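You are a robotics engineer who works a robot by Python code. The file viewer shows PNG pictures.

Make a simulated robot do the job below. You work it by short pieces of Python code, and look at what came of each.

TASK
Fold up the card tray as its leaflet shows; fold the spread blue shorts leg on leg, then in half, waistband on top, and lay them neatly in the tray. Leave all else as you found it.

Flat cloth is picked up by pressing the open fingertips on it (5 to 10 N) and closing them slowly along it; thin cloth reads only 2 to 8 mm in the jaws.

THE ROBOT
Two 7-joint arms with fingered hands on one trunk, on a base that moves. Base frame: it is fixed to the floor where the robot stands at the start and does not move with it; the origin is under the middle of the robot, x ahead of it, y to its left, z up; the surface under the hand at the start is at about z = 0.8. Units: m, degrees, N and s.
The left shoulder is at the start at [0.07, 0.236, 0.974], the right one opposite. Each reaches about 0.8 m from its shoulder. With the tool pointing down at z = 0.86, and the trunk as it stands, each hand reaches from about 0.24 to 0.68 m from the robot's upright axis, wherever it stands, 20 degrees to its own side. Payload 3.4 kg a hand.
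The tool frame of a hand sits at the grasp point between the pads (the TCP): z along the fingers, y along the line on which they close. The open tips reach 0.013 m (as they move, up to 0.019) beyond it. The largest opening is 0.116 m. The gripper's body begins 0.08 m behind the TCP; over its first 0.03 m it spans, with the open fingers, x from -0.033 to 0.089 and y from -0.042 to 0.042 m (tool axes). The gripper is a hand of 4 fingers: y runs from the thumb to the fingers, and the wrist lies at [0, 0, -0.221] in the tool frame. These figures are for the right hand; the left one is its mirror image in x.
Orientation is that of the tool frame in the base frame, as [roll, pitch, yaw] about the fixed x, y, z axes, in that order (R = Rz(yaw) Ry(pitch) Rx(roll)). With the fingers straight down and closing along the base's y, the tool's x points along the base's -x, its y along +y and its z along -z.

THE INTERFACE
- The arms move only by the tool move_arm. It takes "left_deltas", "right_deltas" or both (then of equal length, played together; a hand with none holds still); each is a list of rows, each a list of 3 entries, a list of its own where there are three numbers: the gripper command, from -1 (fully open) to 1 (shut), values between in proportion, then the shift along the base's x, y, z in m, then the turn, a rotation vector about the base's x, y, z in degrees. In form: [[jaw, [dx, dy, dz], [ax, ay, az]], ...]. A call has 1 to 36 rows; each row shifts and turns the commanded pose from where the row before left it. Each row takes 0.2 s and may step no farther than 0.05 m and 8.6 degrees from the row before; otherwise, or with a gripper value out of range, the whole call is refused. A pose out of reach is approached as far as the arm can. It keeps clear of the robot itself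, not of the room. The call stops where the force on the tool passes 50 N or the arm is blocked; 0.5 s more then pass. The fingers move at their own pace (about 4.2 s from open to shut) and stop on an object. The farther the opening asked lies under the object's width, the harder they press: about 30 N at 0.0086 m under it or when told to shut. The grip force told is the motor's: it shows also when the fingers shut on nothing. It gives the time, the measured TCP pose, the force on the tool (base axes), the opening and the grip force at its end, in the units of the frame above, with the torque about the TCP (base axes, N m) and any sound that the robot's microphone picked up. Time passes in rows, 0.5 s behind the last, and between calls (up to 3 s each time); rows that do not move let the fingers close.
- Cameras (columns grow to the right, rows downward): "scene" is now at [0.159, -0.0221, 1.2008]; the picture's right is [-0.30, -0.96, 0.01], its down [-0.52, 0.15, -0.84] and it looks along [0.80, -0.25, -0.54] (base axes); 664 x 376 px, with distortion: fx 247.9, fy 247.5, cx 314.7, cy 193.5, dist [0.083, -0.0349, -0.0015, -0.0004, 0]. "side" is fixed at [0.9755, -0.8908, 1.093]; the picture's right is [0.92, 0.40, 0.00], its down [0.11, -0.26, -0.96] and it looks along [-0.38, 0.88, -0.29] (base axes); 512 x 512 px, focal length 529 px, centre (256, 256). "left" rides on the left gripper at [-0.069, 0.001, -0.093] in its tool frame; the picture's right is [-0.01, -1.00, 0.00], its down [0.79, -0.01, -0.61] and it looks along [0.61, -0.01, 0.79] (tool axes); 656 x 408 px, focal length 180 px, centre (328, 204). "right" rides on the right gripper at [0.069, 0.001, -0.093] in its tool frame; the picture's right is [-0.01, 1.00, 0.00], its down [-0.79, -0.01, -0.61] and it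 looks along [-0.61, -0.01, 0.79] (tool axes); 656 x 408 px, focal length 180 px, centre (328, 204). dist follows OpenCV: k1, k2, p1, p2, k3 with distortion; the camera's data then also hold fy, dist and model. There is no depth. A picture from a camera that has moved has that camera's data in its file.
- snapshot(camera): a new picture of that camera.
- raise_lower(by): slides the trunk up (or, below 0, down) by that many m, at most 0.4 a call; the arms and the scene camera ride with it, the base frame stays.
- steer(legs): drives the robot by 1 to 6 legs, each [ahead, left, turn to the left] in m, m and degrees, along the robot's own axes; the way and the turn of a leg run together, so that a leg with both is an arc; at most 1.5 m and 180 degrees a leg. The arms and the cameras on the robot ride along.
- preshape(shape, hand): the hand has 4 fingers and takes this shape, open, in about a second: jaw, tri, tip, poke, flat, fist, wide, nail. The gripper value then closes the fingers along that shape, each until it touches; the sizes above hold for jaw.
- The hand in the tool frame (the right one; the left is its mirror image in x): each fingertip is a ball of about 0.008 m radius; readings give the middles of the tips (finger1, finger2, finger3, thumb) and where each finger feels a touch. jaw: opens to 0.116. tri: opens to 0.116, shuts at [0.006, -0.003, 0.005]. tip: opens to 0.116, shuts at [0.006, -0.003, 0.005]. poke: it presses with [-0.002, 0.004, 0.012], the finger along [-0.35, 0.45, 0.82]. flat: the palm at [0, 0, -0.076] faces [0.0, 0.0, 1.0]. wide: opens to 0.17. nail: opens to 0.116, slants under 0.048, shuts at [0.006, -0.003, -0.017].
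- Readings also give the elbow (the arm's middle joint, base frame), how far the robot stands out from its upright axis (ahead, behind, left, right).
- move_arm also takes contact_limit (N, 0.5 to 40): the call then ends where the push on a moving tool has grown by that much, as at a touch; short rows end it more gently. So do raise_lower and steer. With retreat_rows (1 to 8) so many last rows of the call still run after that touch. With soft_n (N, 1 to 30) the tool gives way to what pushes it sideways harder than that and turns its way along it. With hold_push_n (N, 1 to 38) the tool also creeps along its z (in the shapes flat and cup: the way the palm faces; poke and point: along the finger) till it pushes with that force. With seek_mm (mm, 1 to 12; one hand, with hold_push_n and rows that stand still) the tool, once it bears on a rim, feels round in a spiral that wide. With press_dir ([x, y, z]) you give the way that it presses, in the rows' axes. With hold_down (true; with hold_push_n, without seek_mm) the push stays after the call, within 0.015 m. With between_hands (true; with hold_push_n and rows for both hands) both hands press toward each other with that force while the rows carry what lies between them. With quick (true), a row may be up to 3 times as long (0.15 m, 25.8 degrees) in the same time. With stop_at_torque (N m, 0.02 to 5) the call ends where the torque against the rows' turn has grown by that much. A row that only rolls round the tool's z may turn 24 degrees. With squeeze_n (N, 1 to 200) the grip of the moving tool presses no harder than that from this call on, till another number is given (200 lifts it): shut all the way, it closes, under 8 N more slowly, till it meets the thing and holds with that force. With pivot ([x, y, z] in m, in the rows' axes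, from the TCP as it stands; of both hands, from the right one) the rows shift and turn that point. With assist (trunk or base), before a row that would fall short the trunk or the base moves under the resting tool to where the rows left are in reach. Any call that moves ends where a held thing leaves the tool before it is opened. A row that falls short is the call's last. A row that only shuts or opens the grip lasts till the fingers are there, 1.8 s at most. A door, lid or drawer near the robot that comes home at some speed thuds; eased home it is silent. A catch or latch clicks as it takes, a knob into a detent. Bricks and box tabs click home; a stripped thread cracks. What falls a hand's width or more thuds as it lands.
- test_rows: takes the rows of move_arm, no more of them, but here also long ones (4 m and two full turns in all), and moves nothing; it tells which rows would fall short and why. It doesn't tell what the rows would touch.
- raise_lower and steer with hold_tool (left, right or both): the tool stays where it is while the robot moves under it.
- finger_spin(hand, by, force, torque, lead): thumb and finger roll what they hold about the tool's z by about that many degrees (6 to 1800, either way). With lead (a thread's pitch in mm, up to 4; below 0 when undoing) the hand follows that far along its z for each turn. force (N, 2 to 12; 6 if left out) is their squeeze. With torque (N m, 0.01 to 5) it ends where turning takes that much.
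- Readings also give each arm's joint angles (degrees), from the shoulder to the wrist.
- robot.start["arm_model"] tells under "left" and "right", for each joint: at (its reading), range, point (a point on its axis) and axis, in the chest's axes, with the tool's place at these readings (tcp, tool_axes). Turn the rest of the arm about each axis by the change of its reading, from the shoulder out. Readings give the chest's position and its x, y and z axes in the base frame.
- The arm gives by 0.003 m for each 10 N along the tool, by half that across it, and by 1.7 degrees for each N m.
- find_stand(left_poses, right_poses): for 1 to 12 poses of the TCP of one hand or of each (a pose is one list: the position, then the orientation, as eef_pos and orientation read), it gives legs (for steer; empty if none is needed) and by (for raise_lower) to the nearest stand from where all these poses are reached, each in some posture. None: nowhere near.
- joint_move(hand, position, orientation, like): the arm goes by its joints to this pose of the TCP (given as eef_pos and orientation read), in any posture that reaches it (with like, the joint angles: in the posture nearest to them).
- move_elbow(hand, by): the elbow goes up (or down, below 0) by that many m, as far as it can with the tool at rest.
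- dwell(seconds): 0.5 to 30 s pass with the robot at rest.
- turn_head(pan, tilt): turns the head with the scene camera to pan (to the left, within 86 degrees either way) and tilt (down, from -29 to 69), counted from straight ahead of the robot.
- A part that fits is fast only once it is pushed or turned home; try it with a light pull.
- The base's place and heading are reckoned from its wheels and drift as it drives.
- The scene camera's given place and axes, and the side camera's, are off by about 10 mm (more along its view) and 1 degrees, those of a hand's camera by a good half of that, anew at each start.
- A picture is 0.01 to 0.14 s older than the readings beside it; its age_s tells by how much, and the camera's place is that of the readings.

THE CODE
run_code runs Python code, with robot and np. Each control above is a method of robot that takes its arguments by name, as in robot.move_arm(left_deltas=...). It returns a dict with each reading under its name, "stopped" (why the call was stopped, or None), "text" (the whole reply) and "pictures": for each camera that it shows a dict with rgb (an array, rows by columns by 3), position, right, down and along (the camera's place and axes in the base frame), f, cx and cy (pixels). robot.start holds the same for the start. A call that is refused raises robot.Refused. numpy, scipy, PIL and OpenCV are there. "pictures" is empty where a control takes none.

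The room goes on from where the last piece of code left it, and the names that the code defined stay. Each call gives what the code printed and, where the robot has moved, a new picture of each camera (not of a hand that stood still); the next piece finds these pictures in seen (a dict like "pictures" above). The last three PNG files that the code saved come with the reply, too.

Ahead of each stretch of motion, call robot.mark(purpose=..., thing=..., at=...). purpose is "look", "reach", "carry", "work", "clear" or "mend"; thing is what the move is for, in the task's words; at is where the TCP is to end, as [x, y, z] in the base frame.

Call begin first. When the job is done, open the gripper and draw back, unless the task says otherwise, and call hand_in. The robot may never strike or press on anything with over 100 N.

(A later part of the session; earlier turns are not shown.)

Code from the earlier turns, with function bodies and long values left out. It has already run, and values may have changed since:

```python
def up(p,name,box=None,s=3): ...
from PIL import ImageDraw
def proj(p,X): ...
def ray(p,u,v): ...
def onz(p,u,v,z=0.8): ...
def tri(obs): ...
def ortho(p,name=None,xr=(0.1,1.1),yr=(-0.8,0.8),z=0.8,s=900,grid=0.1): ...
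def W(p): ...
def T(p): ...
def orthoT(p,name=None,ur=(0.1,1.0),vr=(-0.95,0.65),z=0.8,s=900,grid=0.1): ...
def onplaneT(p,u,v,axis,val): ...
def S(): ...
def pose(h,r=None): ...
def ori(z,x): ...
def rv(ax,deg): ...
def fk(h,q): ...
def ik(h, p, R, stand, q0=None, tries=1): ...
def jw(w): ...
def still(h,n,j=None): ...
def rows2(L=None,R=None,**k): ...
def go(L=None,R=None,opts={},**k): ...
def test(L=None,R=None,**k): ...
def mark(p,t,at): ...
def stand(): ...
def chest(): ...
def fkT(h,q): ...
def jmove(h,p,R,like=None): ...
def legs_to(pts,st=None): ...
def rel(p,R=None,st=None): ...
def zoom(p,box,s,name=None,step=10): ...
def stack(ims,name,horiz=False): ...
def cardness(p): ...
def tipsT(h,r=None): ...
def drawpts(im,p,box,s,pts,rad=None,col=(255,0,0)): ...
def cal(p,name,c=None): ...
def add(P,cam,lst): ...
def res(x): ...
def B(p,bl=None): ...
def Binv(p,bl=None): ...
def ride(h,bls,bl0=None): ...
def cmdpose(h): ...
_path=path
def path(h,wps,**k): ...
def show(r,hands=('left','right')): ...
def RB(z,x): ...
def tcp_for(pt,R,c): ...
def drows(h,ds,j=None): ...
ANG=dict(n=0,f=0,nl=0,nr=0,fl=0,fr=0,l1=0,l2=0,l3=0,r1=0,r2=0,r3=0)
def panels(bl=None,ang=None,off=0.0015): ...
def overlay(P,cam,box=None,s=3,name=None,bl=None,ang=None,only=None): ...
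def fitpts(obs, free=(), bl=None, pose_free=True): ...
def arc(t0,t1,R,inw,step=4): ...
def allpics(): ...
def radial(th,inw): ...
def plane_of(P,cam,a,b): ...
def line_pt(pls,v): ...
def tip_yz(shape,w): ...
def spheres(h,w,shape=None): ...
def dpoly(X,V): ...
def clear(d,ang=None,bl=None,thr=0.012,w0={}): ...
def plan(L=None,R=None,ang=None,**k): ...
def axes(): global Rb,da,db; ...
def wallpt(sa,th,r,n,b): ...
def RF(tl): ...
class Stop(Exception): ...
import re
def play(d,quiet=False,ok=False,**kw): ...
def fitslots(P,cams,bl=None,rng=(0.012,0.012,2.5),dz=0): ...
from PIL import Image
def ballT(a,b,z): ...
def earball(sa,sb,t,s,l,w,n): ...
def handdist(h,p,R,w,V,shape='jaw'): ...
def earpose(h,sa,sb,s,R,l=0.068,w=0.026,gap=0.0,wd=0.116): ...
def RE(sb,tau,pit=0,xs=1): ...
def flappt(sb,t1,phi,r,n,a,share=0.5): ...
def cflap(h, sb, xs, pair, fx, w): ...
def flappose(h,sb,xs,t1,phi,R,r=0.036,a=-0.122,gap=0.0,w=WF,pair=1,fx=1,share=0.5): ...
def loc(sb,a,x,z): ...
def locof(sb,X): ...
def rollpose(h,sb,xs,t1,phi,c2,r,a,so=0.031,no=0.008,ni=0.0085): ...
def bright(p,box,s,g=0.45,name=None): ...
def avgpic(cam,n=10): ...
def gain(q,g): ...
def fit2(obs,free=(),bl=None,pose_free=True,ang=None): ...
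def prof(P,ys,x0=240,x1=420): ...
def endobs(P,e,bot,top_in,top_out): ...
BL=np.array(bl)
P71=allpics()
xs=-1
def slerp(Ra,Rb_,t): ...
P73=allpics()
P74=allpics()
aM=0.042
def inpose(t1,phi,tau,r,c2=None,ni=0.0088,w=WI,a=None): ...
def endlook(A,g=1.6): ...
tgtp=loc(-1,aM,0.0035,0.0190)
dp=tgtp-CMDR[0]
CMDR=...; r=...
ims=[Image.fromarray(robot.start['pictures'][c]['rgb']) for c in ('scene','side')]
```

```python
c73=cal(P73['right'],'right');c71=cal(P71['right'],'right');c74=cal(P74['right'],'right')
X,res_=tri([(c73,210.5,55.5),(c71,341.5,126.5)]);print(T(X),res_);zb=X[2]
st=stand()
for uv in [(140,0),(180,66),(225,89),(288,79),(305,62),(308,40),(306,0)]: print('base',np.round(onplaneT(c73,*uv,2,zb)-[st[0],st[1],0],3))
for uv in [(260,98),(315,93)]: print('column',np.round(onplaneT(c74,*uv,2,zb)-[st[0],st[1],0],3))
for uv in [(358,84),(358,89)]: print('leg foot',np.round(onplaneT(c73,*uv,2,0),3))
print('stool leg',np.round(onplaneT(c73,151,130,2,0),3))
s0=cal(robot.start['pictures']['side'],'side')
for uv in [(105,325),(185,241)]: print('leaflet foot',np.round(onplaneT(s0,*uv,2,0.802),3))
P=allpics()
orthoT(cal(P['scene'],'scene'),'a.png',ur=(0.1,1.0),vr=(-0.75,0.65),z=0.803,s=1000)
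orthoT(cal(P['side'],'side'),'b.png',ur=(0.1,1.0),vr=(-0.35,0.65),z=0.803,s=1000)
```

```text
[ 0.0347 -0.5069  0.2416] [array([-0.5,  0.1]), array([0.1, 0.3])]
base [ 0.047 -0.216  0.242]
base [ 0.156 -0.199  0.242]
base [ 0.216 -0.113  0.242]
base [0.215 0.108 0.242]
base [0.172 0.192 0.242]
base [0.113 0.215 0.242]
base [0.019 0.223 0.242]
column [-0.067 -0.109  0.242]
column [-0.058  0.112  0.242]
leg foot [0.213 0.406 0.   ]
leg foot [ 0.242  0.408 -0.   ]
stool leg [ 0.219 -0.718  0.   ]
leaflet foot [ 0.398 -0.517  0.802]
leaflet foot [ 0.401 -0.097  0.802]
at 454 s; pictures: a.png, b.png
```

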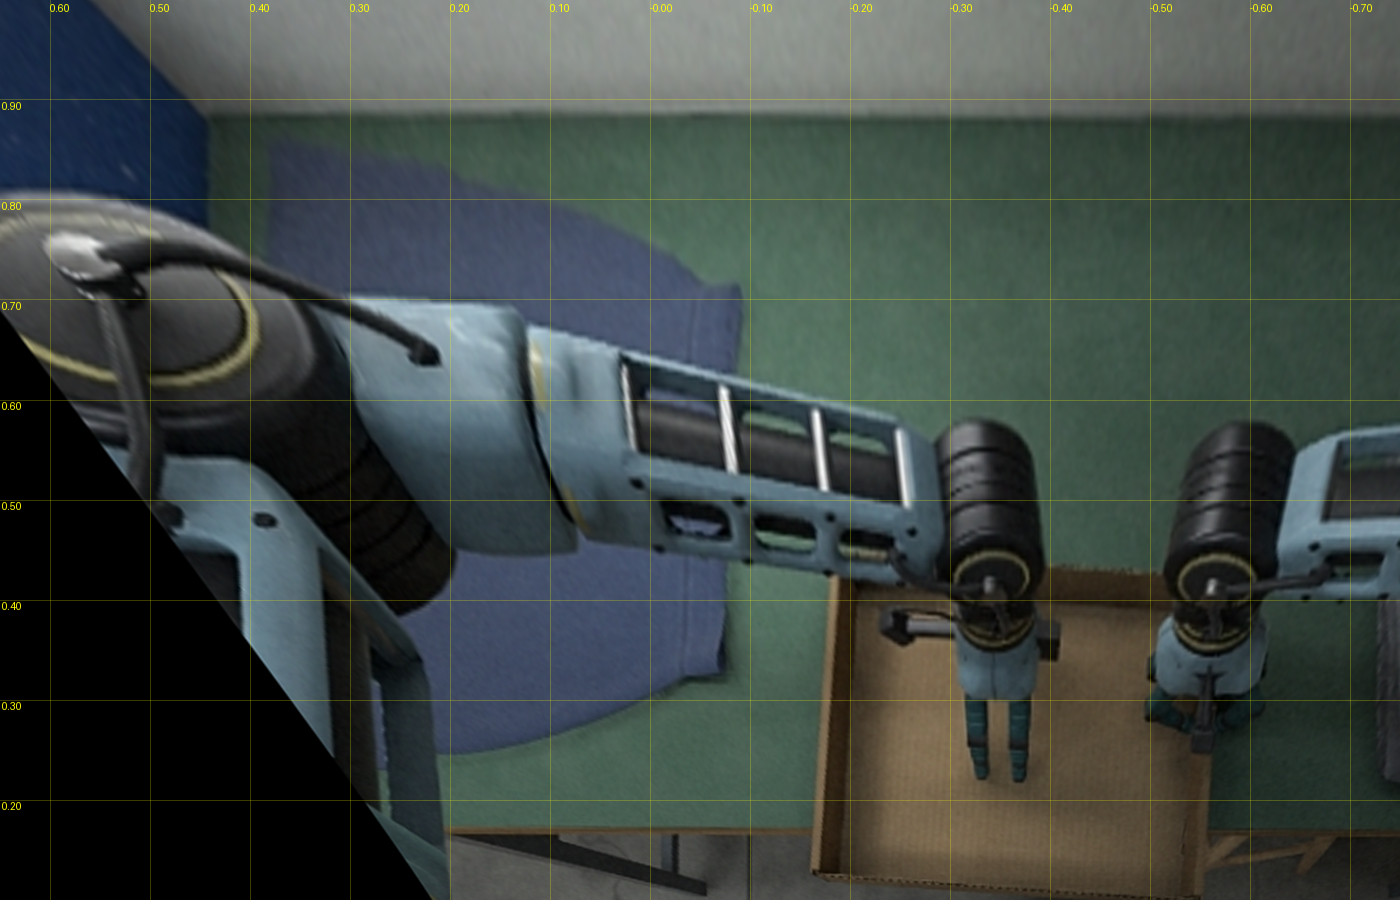

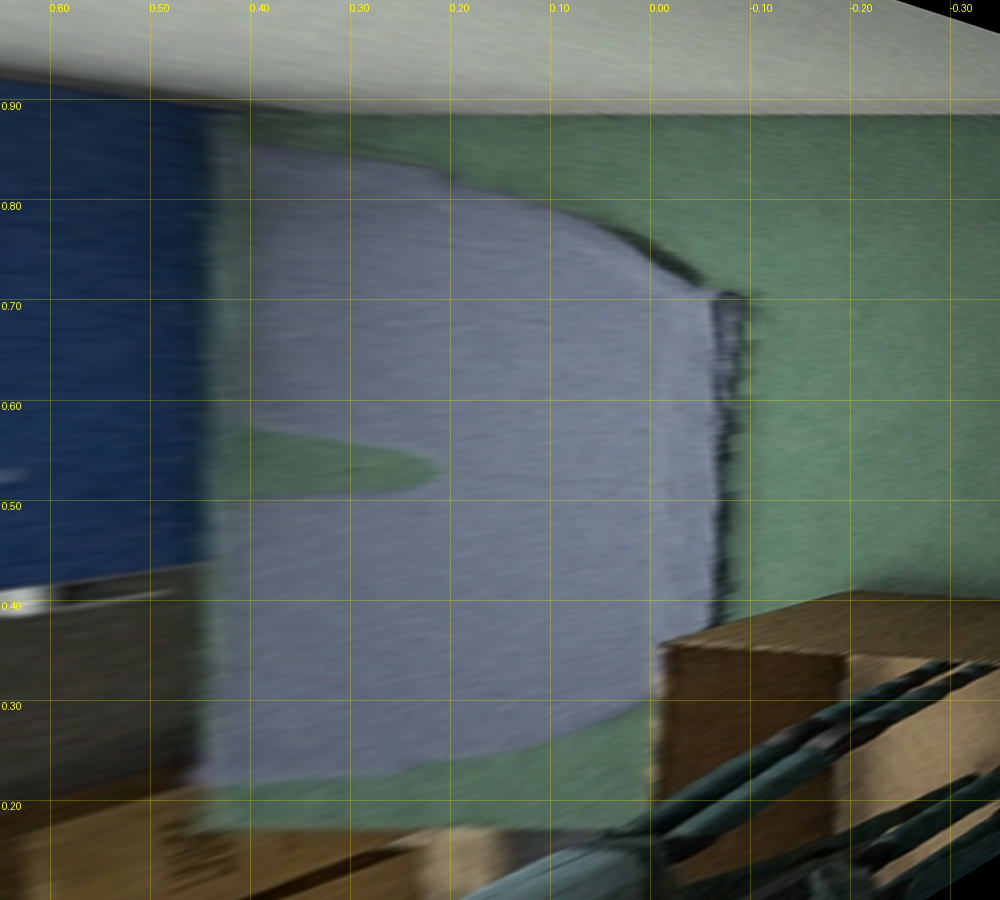

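```python
print(onplaneT(c74,310,0,0,st[0]-0.06), onplaneT(c71,655,240,0,st[0]-0.06))
# stored hand pictures that look toward the trunk
best=[]
for nm_ in [k for k in globals() if re.fullmatch(r'P\d+a?',k)]:
    PP=globals()[nm_]
    if not isinstance(PP,dict) or 'scene' not in PP: continue
    sc=T(PP['scene']['position'])
    for c in('left','right'):
        if c in PP:
            q=PP[c];tgt_=sc+[-0.08,0,-0.40];uv=proj(q,W(tgt_))
            if not np.isnan(uv).any() and 0<uv[0]<656 and 0<uv[1]<330: best.append((nm_,c,np.round(uv),np.round(sc,2),np.round(T(q['position']),2)))
for b in best: print(b)
def RS(h,tilt,yaw=0,cam='far'):
    # closing along v, tool leaning so that it points away from the robot
    t=np.radians(tilt);m=(1 if h=='right' else -1)*(1 if cam=='far' else -1)
    return rv([0,0,1],yaw)@ori([np.sin(t),0,-np.cos(t)],[m,0,0])
for s_ in [(0.06,0.12,0,1.18),(0.10,0.12,0,1.18),(0.08,0.12,-10,1.15)]:
    print(s_,ik('left',[0.85,0.37,0.826],RS('left',45,8),s_,[80,10,-80,40,-80,40,0],3),ik('right',[0.71,-0.07,0.826],RS('right',45),s_,[80,10,-80,40,-80,40,0],3))
```

```text
[-0.1651 -0.3902  0.6553] [-0.1651 -0.5236  0.8489]
('P0', 'left', array([382., 277.]), array([ 0.15, -0.07,  1.2 ]), array([ 0.56, -0.06,  1.08]))
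('P1', 'left', array([347., 276.]), array([0.14, 0.03, 1.18]), array([ 0.56, -0.05,  1.08]))
('P4', 'right', array([451., 268.]), array([ 0.15, -0.05,  1.45]), array([ 0.35, -0.38,  1.23]))
('P5', 'right', array([447., 258.]), array([ 0.15, -0.05,  1.63]), array([ 0.38, -0.38,  1.39]))
('P6', 'right', array([445., 266.]), array([0.  , 0.76, 1.63]), array([0.28, 1.07, 1.39]))
('P28', 'right', array([616., 216.]), array([ 0.03, -0.39,  1.37]), array([ 0.45, -0.57,  0.97]))
('P46', 'left', array([ 10., 330.]), array([ 0.03, -0.39,  1.37]), array([ 0.43, -0.08,  0.93]))
('P67', 'right', array([614., 312.]), array([ 0.03, -0.39,  1.37]), array([ 0.42, -0.69,  0.98]))
('P68', 'right', array([614., 312.]), array([ 0.03, -0.39,  1.37]), array([ 0.42, -0.7 ,  0.98]))
(0.06, 0.12, 0, 1.18) (np.float64(13.5), array([  71.,    5., -101.,   11., -104.,   25.,  -58.]), array([0.392, 0.354, 1.086]), array([0.679, 0.35 , 0.983])) (np.float64(0.0), array([  84.,   36., -117.,   85., -148.,   42.,   -2.]), array([ 0.367, -0.255,  1.138]), array([ 0.554, -0.07 ,  0.983]))
(0.1, 0.12, 0, 1.18) (np.float64(0.0), array([  78.,   20., -113.,   44., -122.,   30.,  -26.]), array([0.432, 0.427, 1.114]), array([0.695, 0.348, 0.983])) (np.float64(0.0), array([  74.,   44., -105.,   96., -155.,   50.,   -5.]), array([ 0.379, -0.285,  1.111]), array([ 0.554, -0.07 ,  0.983]))
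(0.08, 0.12, -10, 1.15) (np.float64(0.0), array([  81.,   41., -109.,   60., -129.,   36.,  -21.]), array([0.439, 0.458, 1.107]), array([0.695, 0.348, 0.983])) (np.float64(0.0), array([  88.,   23., -119.,   82., -140.,   41.,   -6.]), array([ 0.355, -0.251,  1.127]), array([ 0.554, -0.07 ,  0.983]))
at 454 s; pictures: none, as the robot has not moved
```

```python
ims=[]
for nm_,c in (('P1','left'),('P4','right'),('P28','right')):
    q=globals()[nm_][c];sc=T(globals()[nm_]['scene']['position']);im=zoom(q,(0,0,656,408),1.5,step=20);dr=ImageDraw.Draw(im)
    cz={'P1':None}.get(nm_)
    for dz in (-0.2,-0.3,-0.4,-0.5,-0.6):
        uv=proj(q,W(sc+[-0.03,0,dz]))*1.5
        if not np.isnan(uv).any(): dr.ellipse([uv[0]-3,uv[1]-3,uv[0]+3,uv[1]+3],fill=(255,0,0));dr.text(tuple(uv+4),str(dz),fill=(255,0,0))
    ims.append(im)
stack(ims,'a.png')
```

```text
at 454 s; pictures: a.png
```

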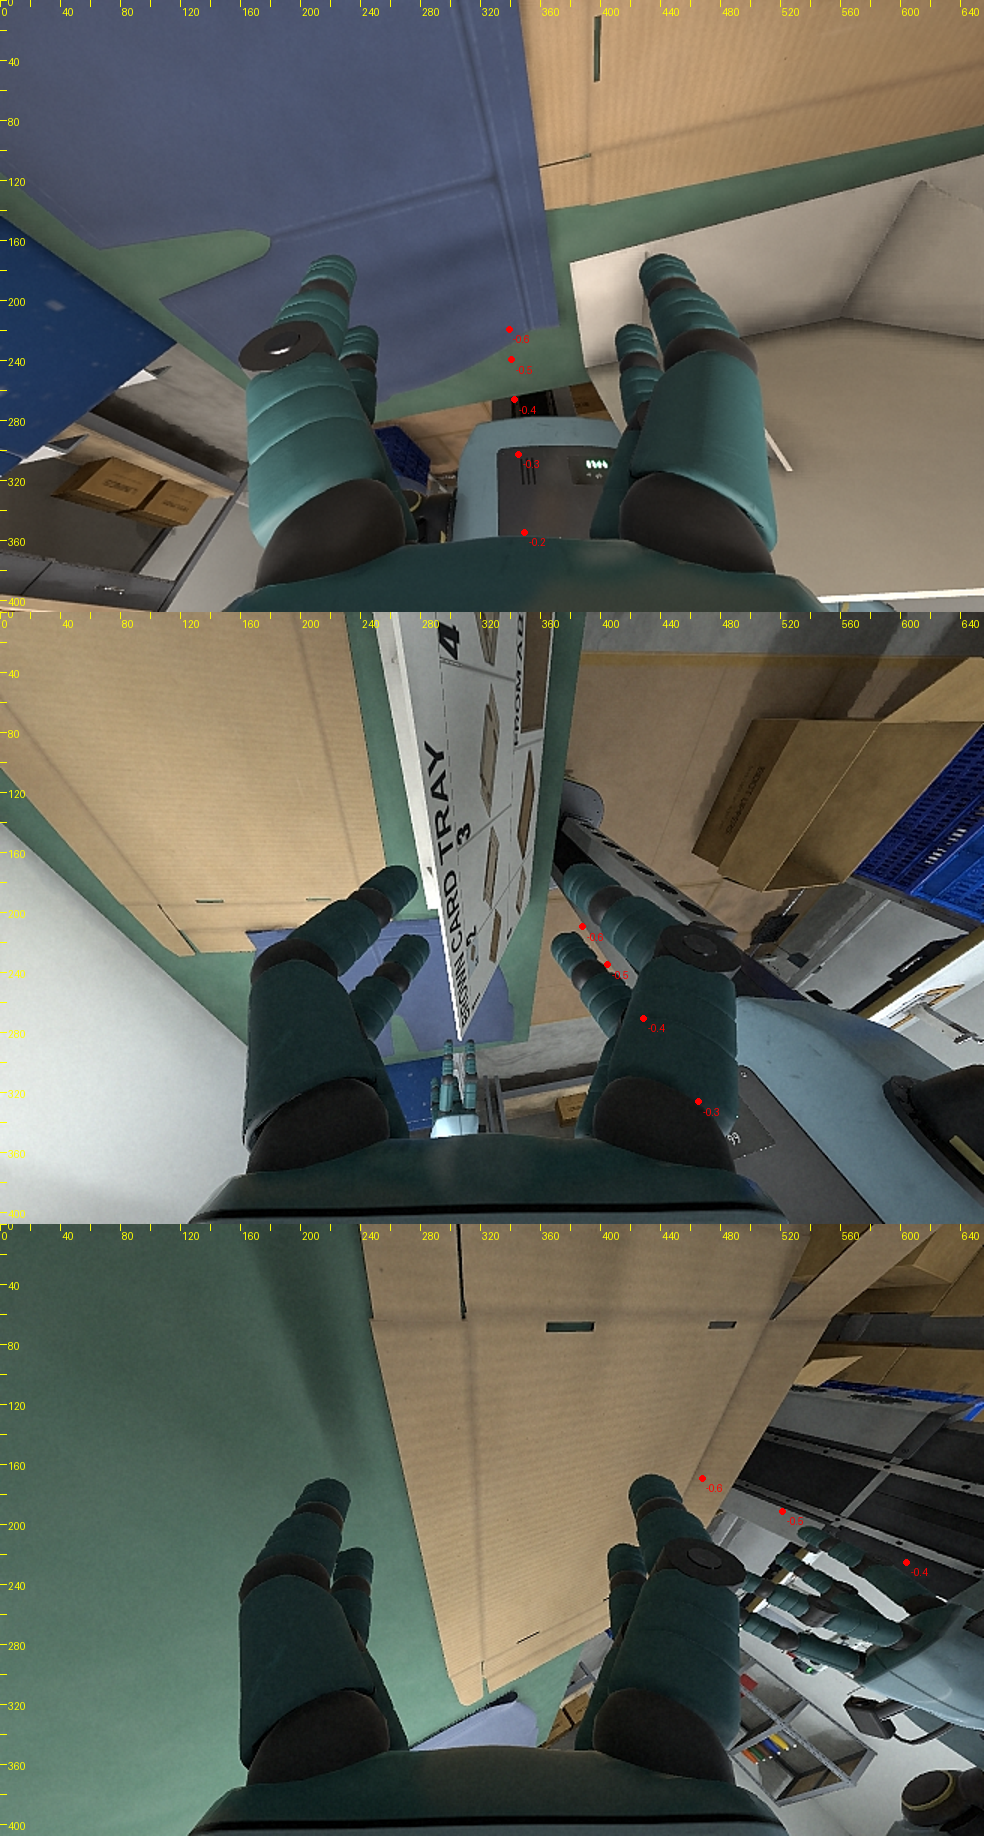

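```python
pl,Rl=cmdpose('left')
pr,Rr=CMDR
p1=pr+[0,0,0.0038];p2=p1+[0.135,-0.012,0]
Rr2=rv([0,0,1],2.0)@Rr
l1=path('left',[(pl+[0,0,0.085],None,-1)],vmax=0.03,n=4)
l2=_path('left',[(pl+[0.06,0.15,0.13],slerp(Rl,RS('left',45,8),0.62),-1)],start=(pl+[0,0,0.085],Rl),vmax=0.03,n=12)
r1=_path('right',[(p1,Rr,1)],start=CMDR,n=len(l1),ease=False)
r2=_path('right',[(p2,Rr2,1)],start=(p1,Rr),n=len(l2),vmax=0.02)
d={'left_deltas':l1+l2,'right_deltas':r1+r2}
print(len(l1),len(l2),robot.test_rows(**d)['text'].split('\n')[0])
mark('carry','card tray',p2)
r=play(d,squeeze_n=20);CMDR=(p2,Rr2)
P85=allpics()
overlay(P85,'scene',(190,130,480,330),4,'a.png',bl=(BL[0]+0.135,BL[1]-0.012,-1.5))
```

```text
5 12 every row is in reach
t 458.5 stopped: None
  left p [ 0.3505 -0.2061  0.9351] B [0.0866 0.1706] z [ 0.44  0.19 -0.87] x [-0.66 -0.58 -0.47] F [-0.9  0.4  0.7] w 0.1159 g 0.0 q [110, 44, -120, 128, -118, 78, 37] el [0.17 0.02 1.23]
  right p [ 0.4182 -0.5582  0.8225] B [ 0.1779 -0.1762] z [-0.01 -0.21 -0.98] x [-1.    0.03  0.  ] F [-1.3 -0.2  2. ] w 0.0187 g 20.5 q [84, 27, -106, 78, -99, 81, 146] el [ 0.22 -0.72  1.14]
   right_touch : [[0.0178, 0.0012, 0.0017], [-0.0186, 0.0038, 0.0011], [-0.0177, -0.006, -0.0001], [0.0197, -0.0072, 0.0007]]
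at 459 s; pictures: scene, right, left, side, a.png
```

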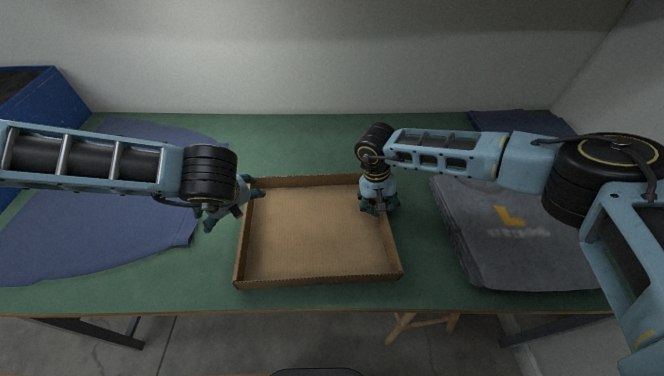

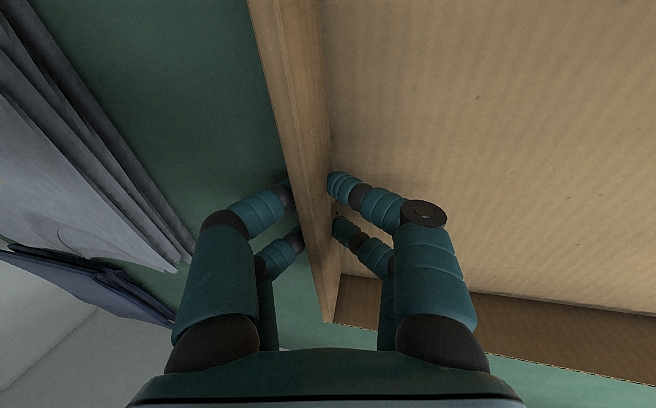

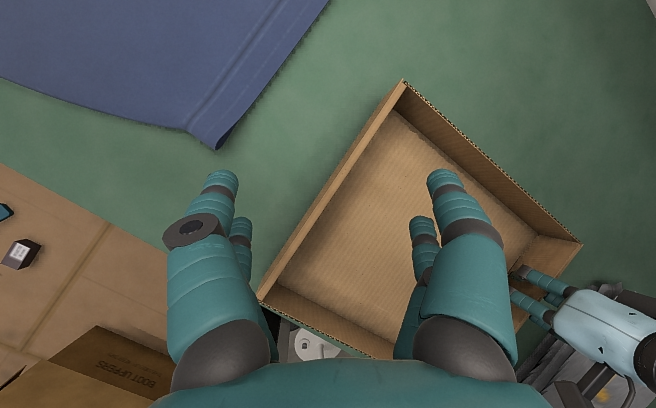

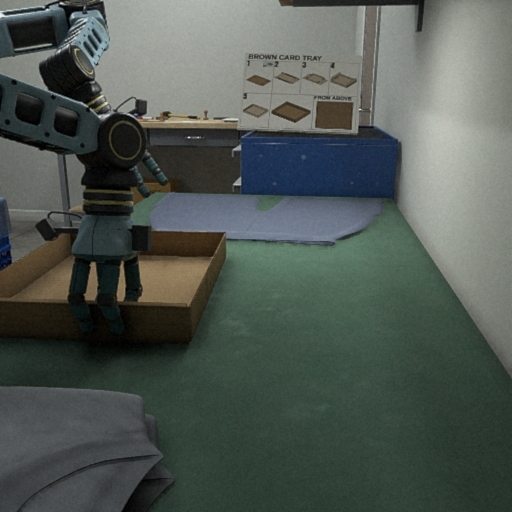

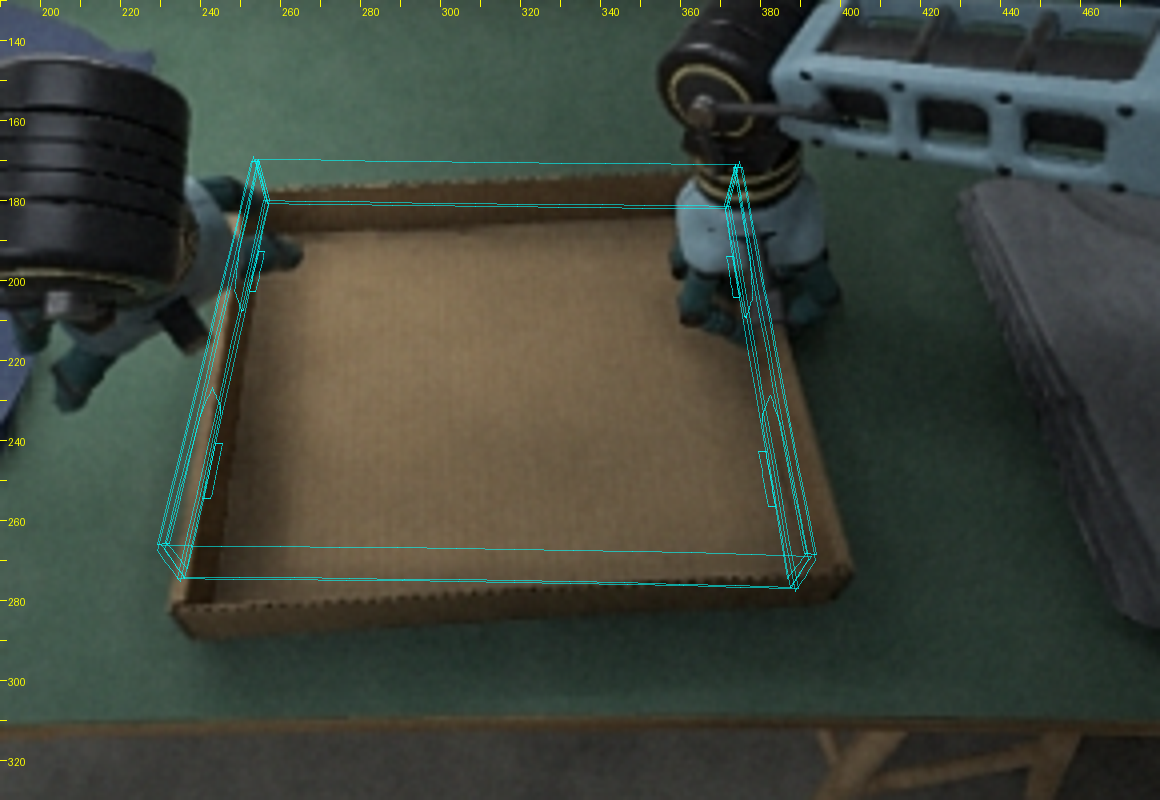

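```python
obs=[(P85,'scene','n',2,234,281.5,-1),(P85,'scene','n',3,401.5,273.5,-1),(P85,'left','f',2,405,81,-1),(P85,'left','f',3,583,243,-1),(P85,'side','f',3,191,303.5,-1),(P85,'side','f',2,226.5,233,-1)]
print(panels()['n'],panels()['f'])
bl,g=fit2(obs,(),bl=(0.37,-0.385,3))
overlay(P85,'scene',(190,130,480,330),4,'a.png',bl=bl);overlay(P85,'left',None,2,'b.png',bl=bl);print(Binv(pose('right')[0],bl))
```

```text
[[ 0.0966 -0.535   0.802 ]
 [ 0.1202 -0.1862  0.802 ]
 [ 0.1194 -0.1862  0.8497]
 [ 0.0957 -0.535   0.8497]] [[ 0.3849 -0.5546  0.802 ]
 [ 0.4085 -0.2058  0.802 ]
 [ 0.4094 -0.2058  0.8497]
 [ 0.3857 -0.5546  0.8497]]
fit [ 0.3668 -0.3865  2.9473] {} res [ 0.3  2.4 -0.2  0.2  0.8 -1.6 -0.6 -1.6 -0.8  3.1 -1.1  0.4]
[ 0.0425 -0.1742  0.8225]
at 459 s; pictures: a.png, b.png
```

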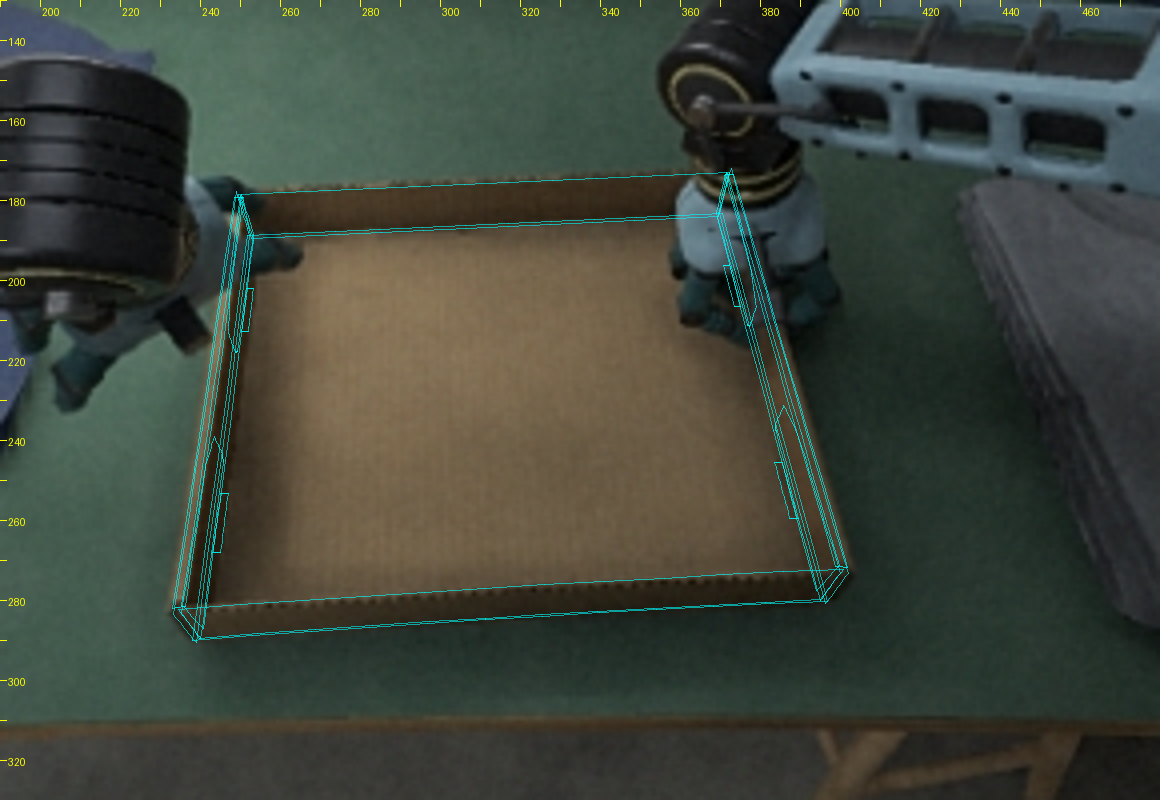

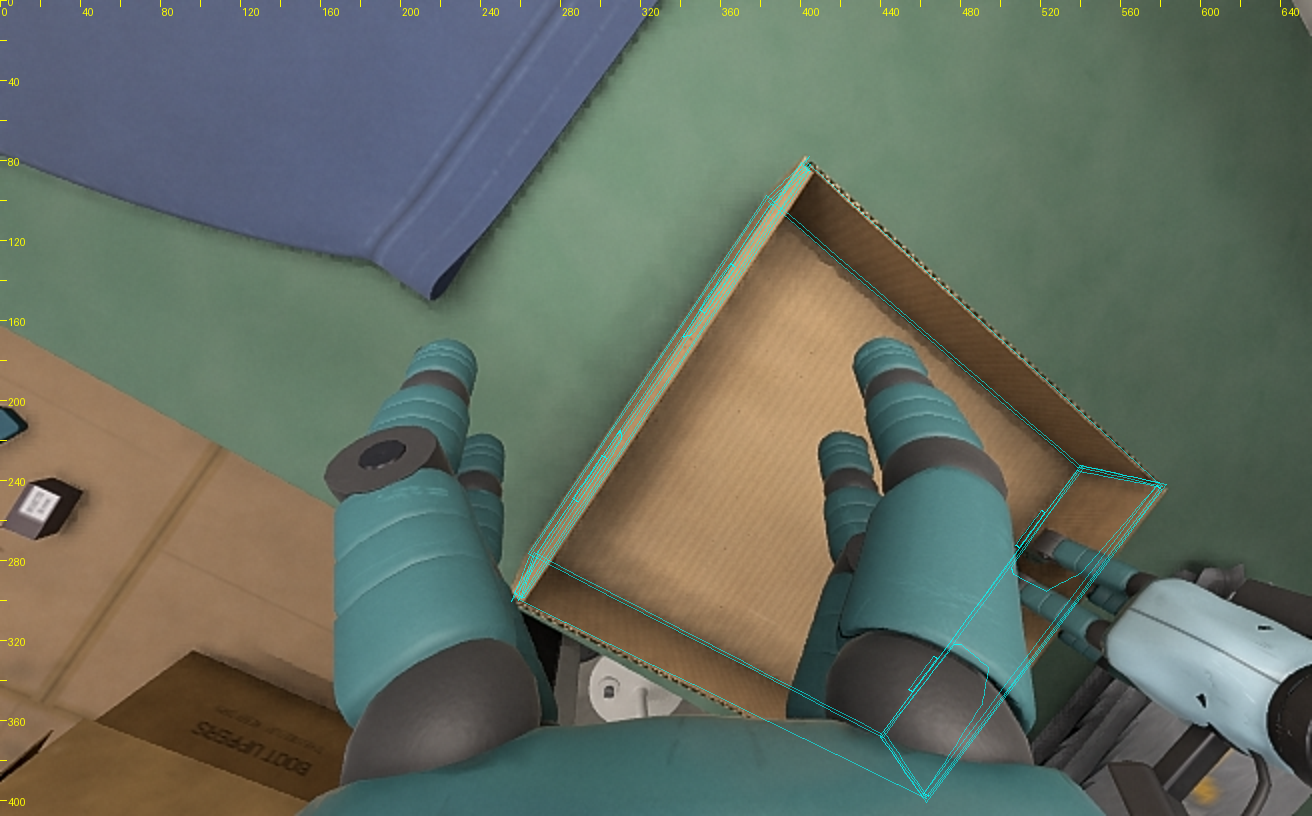

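```python
BL=np.array(bl);axes()
mark('carry','card tray',pose('right')[0]+[0.205,-0.005,0])
lg=legs_to([(0.108,-0.366,-3.0)]);print(lg)
r=robot.steer(legs=lg);show(r);print(stand())
P86=allpics()
overlay(P86,'scene',(190,130,480,330),4,'a.png',bl=(0.582,-0.39,0));overlay(P86,'left',None,2,'b.png',bl=(0.582,-0.39,0))
```

```text
[[0.21258607197043666, 0.025165559619165053, -3.3000000000000007]]
t 460.8 stopped: None
  left p [ 0.5733 -0.2161  0.9352] B [0.215  0.1596] z [ 0.46  0.17 -0.87] x [-0.7  -0.54 -0.47] F [-1.2  0.1  1.1] w 0.1159 g 0.0 q [111, 46, -120, 132, -118, 80, 39] el [0.4  0.03 1.24]
  right p [ 0.6184 -0.5714  0.8223] B [ 0.2417 -0.1975] z [-0.02 -0.21 -0.98] x [-1.    0.09  0.  ] F [-1.5  0.2  3.4] w 0.0187 g 20.5 q [85, 30, -106, 84, -100, 81, 150] el [ 0.41 -0.73  1.14]
   right_touch : [[0.0181, 0.0019, 0.0016], [-0.0192, 0.0033, 0.0011], [-0.0178, -0.0061, 0.0018], [0.0179, -0.0074, 0.0008]]
(np.float64(0.103949662451809), np.float64(-0.36765679332246126), np.float64(-3.4000000000000004), 1.1764)
at 461 s; pictures: scene, right, left, side, a.png, b.png
```

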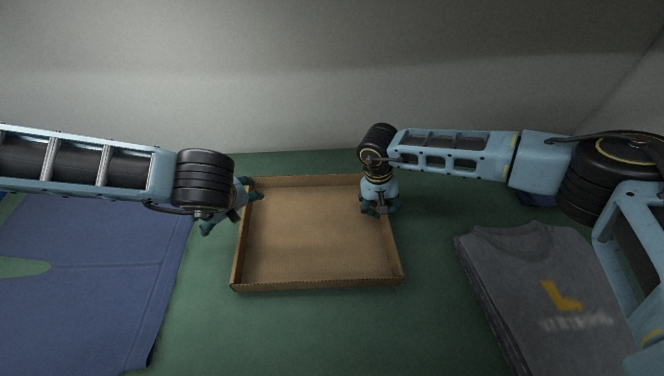

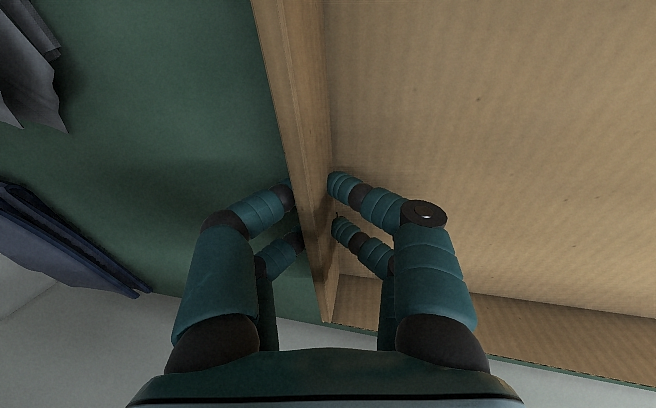

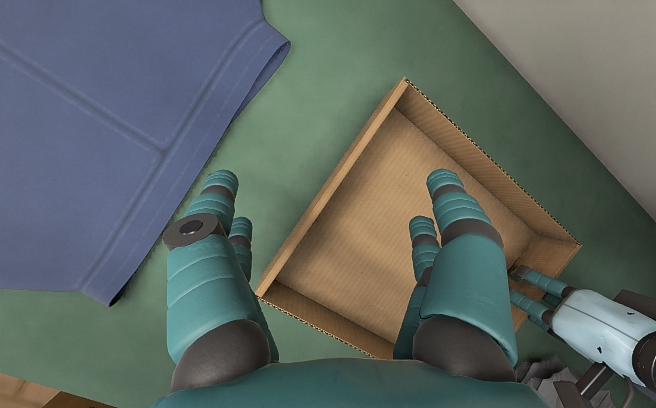

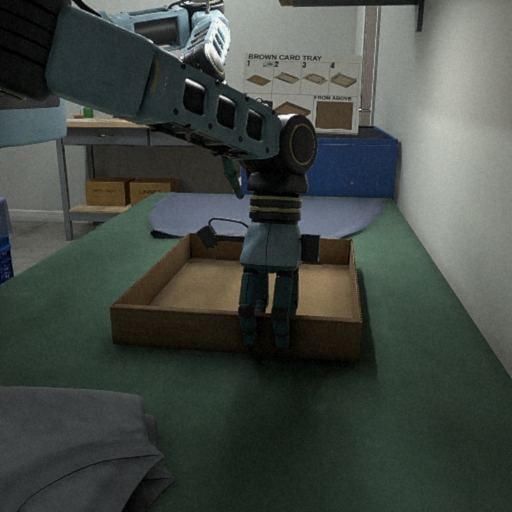

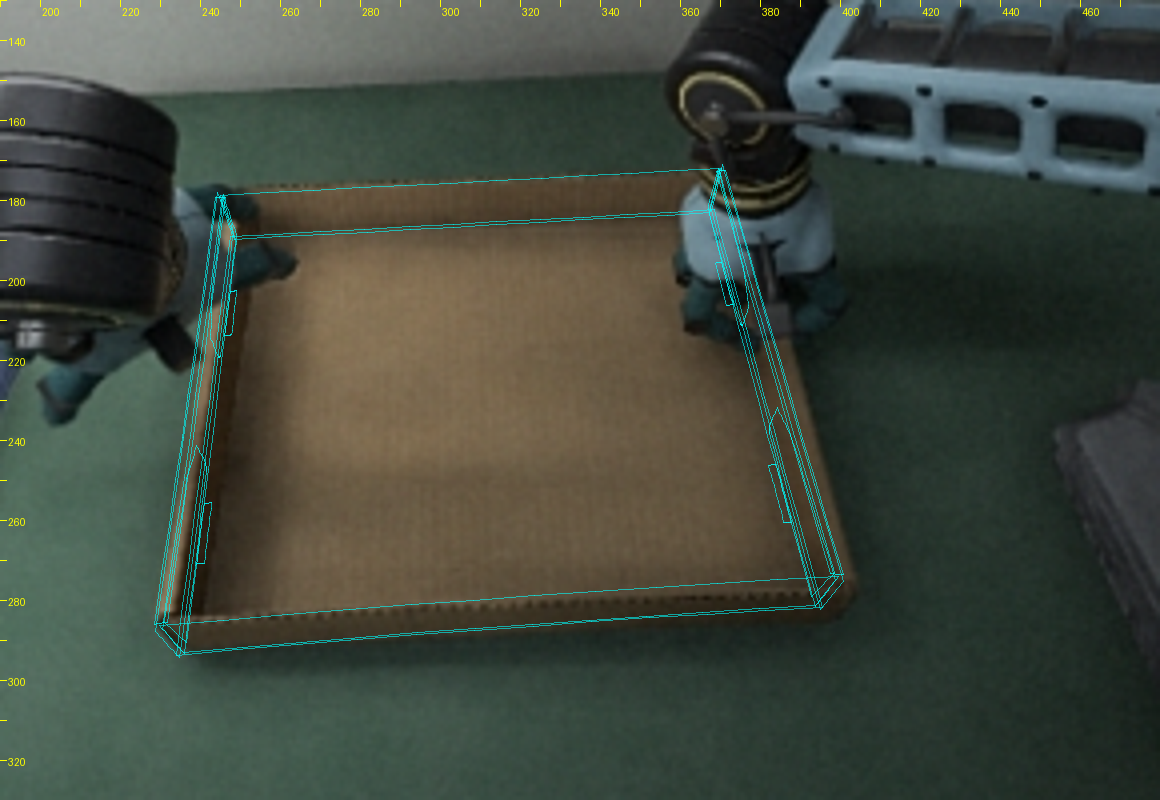

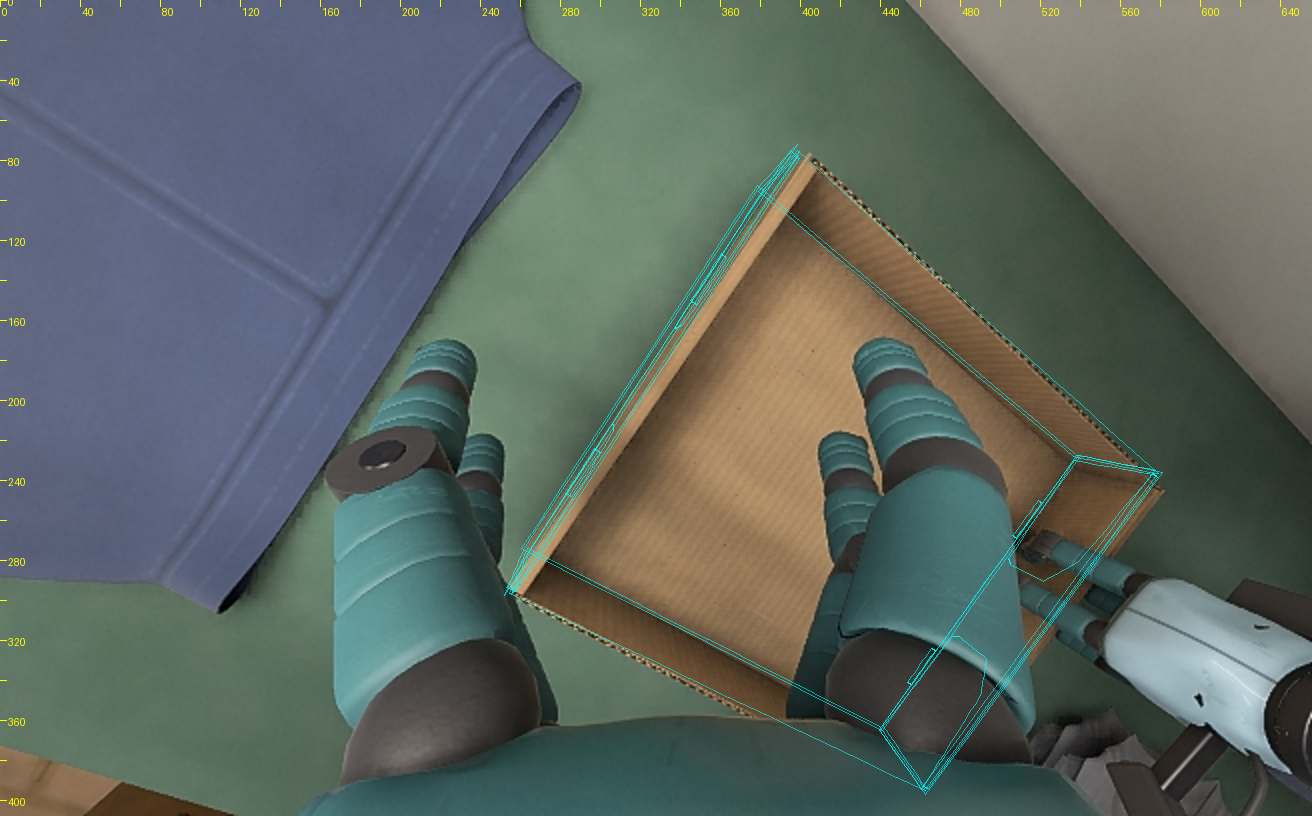

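```python
obs=[(P86,'scene','n',2,230.5,284,-1),(P86,'scene','n',3,402,278,-1),(P86,'left','f',2,405,79,-1),(P86,'left','f',3,582,245,-1),(P86,'side','f',3,363,323,-1),(P86,'side','n',3,112,305,-1),(P86,'side','f',2,353,239,-1)]
bl,g=fit2(obs,(),bl=(0.58,-0.397,-1));BL=np.array(bl);axes()
ims=[]
for nm_ in ('P12','P14','P16','P18'):
    PP=globals()[nm_]
    for c in ('left','right'):
        if c in PP: im=Image.fromarray(PP[c]['rgb']);ImageDraw.Draw(im).text((5,5),nm_+c,fill=(255,255,0));ims.append(im)
W_=Image.new('RGB',(656*2,408*((len(ims)+1)//2)))
for i,im in enumerate(ims): W_.paste(im,(656*(i%2),408*(i//2)))
W_.save('a.png')
```

```text
fit [ 0.5808 -0.3956 -1.2676] {} res [ 0.6  2.5 -0.1 -0.1  2.8 -2.6 -0.3 -3.9 -2.  -1.2 -2.1  2.2 -1.7  1.3]
at 461 s; pictures: a.png
```

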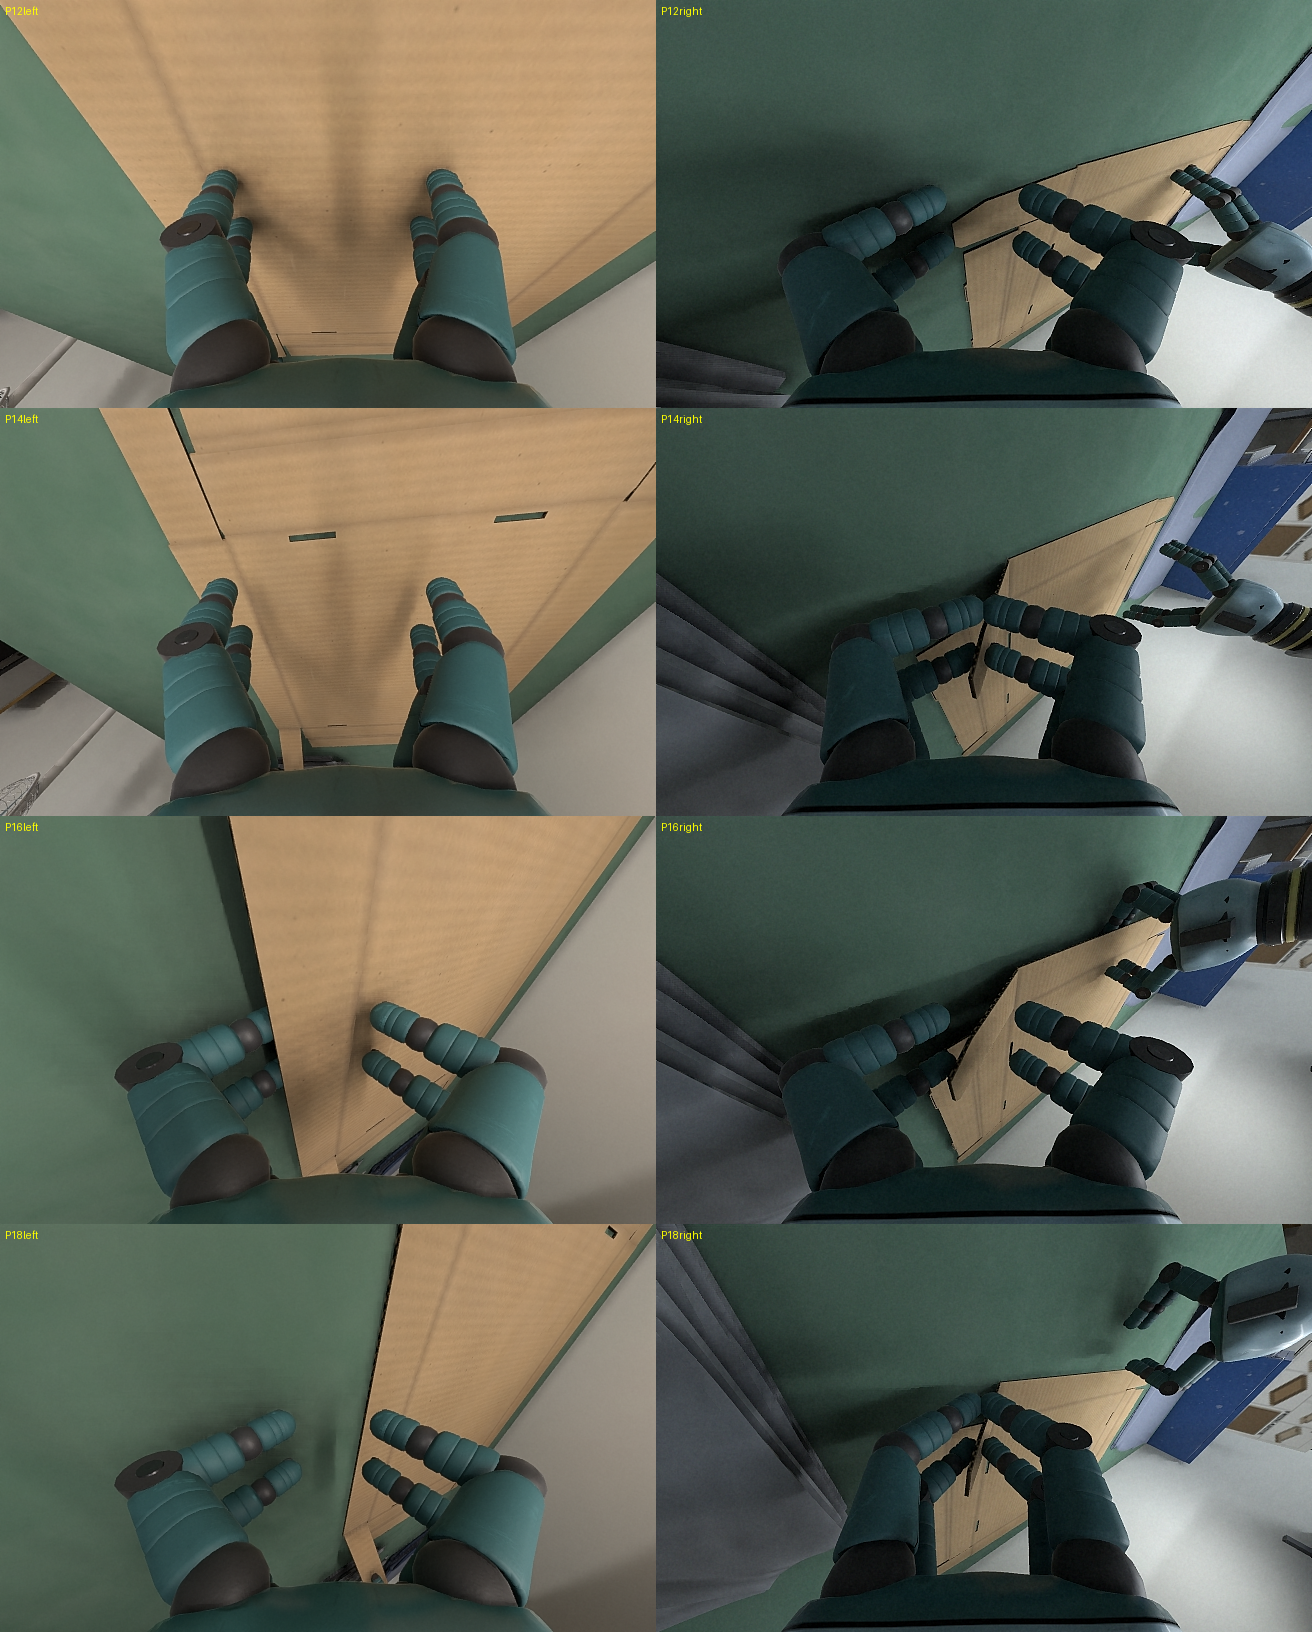

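```python
def RU(tilt,yaw=0):
    # closing along u, tool leaning so that it points away from the robot
    t=np.radians(tilt);return rv([0,0,1],yaw)@ori([np.sin(t),0,-np.cos(t)],[0,-1,0])
S1=(0.105,0.11,-5,1.177);S2=(-0.17,0.11,-5,1.177)
ql0=S()['left_joint angles'];qr0=S()['right_joint angles']
print('grasp',ik('left',[0.85,0.352,0.823],RS('left',45,6),S1,[80,30,-110,50,-120,30,-20]),ik('right',[0.695,-0.055,0.815],RU(0),S1,[90,30,-110,70,-80,80,40]))
print('apex1',ik('left',[0.60,0.352,1.06],RS('left',50,3),S1,[80,30,-110,50,-120,30,-20]),ik('right',[0.58,-0.055,0.94],RU(15),S1,[90,30,-110,70,-80,80,40]))
for zc in (1.177,1.25):
  for u2 in (-0.12,-0.2,-0.28):
    S2=(u2,0.11,-5,zc)
    print(S2,'\n apex2',ik('left',[0.52,0.352,1.12],RS('left',55,0),S2,[80,30,-110,50,-120,30,-20])[:3],ik('right',[0.52,-0.055,0.99],RU(25),S2,[90,30,-110,70,-80,80,40])[:3])
    print(' end',ik('left',[0.24,0.352,0.83],RS('left',60,0),S2,[30,60,-60,130,-120,60,-20],4)[:3],ik('right',[0.345,-0.055,0.83],RU(40),S2,[40,60,-60,120,-100,80,40],4)[:3])
```

```text
grasp (np.float64(0.0), array([  80.,   32., -114.,   58., -132.,   32.,  -17.]), array([0.448, 0.444, 1.124]), array([0.694, 0.336, 0.98 ])) (np.float64(0.0), array([  82.,    9., -108.,   42.,  -81.,   72.,   28.]), array([ 0.427, -0.167,  1.127]), array([ 0.695, -0.055,  1.036]))
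apex1 (np.float64(1.2), array([ 103.,   85.,  -97.,  144., -131.,   75.,  -17.]), array([0.275, 0.604, 1.187]), array([0.432, 0.343, 1.203])) (np.float64(0.0), array([ 100.,   42., -105.,  112., -100.,   74.,   67.]), array([ 0.364, -0.31 ,  1.205]), array([ 0.523, -0.055,  1.154]))
(-0.12, 0.11, -5, 1.177) 
 apex2 (np.float64(0.0), array([ 108.,   66.,  -99.,  112., -126.,   62.,  -29.]), array([0.124, 0.567, 1.217])) (np.float64(0.0), array([ 101.,   23., -105.,   73.,  -95.,   66.,   47.]), array([ 0.183, -0.236,  1.218]))
 end (np.float64(0.0), array([ -60.,  -10.,    6.,  141., -164.,   23., -107.]), array([-0.246,  0.317,  1.013])) (np.float64(0.0), array([  49.,   48.,  -83.,  122., -164.,   73.,   77.]), array([ 0.073, -0.328,  1.043]))
(-0.2, 0.11, -5, 1.177) 
 apex2 (np.float64(0.0), array([ 100.,   54.,  -92.,   90., -123.,   56.,  -39.]), array([0.092, 0.528, 1.211])) (np.float64(0.0), array([  94.,   -3., -106.,   19.,  -81.,   65.,   18.]), array([ 0.127, -0.112,  1.186]))
 end (np.float64(0.0), array([ -37.,  -18.,   11.,  134., -164.,   37., -117.]), array([-0.246,  0.272,  0.949])) (np.float64(0.0), array([  43.,   38.,  -67.,  105., -160.,   69.,   61.]), array([ 0.008, -0.289,  1.011]))
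(-0.28, 0.11, -5, 1.177) 
 apex2 (np.float64(0.0), array([ 103.,   37., -101.,   60., -110.,   45.,  -51.]), array([0.055, 0.462, 1.226])) (np.float64(56.4), array([ 89.,  -5., -94.,  11., -93.,  54.,  14.]), array([ 0.046, -0.099,  1.172]))
 end (np.float64(5.8), array([ -16.,  -23.,   19.,  121., -164.,   44., -125.]), array([-0.238,  0.248,  0.922])) (np.float64(0.0), array([  53.,   28.,  -70.,   83., -153.,   61.,   55.]), array([-0.027, -0.253,  1.03 ]))
(-0.12, 0.11, -5, 1.25) 
 apex2 (np.float64(0.0), array([ 100.,   67., -103.,  114., -137.,   56.,  -21.]), array([0.125, 0.569, 1.269])) (np.float64(0.0), array([  94.,   22., -108.,   71., -100.,   59.,   50.]), array([ 0.188, -0.232,  1.259]))
 end (np.float64(0.0), array([ -54.,   -6.,    6.,  125., -164.,   12., -106.]), array([-0.23 ,  0.335,  1.065])) (np.float64(0.0), array([  89.,   28., -140.,  112., -164.,   57.,  122.]), array([ 0.173, -0.262,  1.222]))
(-0.2, 0.11, -5, 1.25) 
 apex2 (np.float64(0.0), array([ 102.,   54., -107.,   91., -130.,   47.,  -27.]), array([0.092, 0.528, 1.281])) (np.float64(0.9), array([ 84.,  -6., -96.,  11., -92.,  60.,  15.]), array([ 0.124, -0.095,  1.22 ]))
 end (np.float64(0.0), array([ -37.,  -10.,    9.,  119., -164.,   23., -111.]), array([-0.245,  0.312,  1.014])) (np.float64(0.0), array([  49.,   36.,  -85.,   94., -164.,   57.,   73.]), array([ 0.024, -0.283,  1.094]))
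(-0.28, 0.11, -5, 1.25) 
 apex2 (np.float64(0.0), array([  99.,   38., -108.,   62., -116.,   37.,  -42.]), array([0.057, 0.465, 1.279])) (np.float64(60.0), array([  83.,   -5., -100.,   11.,  -90.,   47.,   15.]), array([ 0.044, -0.1  ,  1.212]))
 end (np.float64(0.0), array([ -18.,  -15.,   15.,  108., -164.,   30., -119.]), array([-0.246,  0.285,  0.987])) (np.float64(0.0), array([  47.,   23.,  -71.,   72., -160.,   51.,   55.]), array([-0.035, -0.23 ,  1.076]))
at 461 s; pictures: none, as the robot has not moved
```

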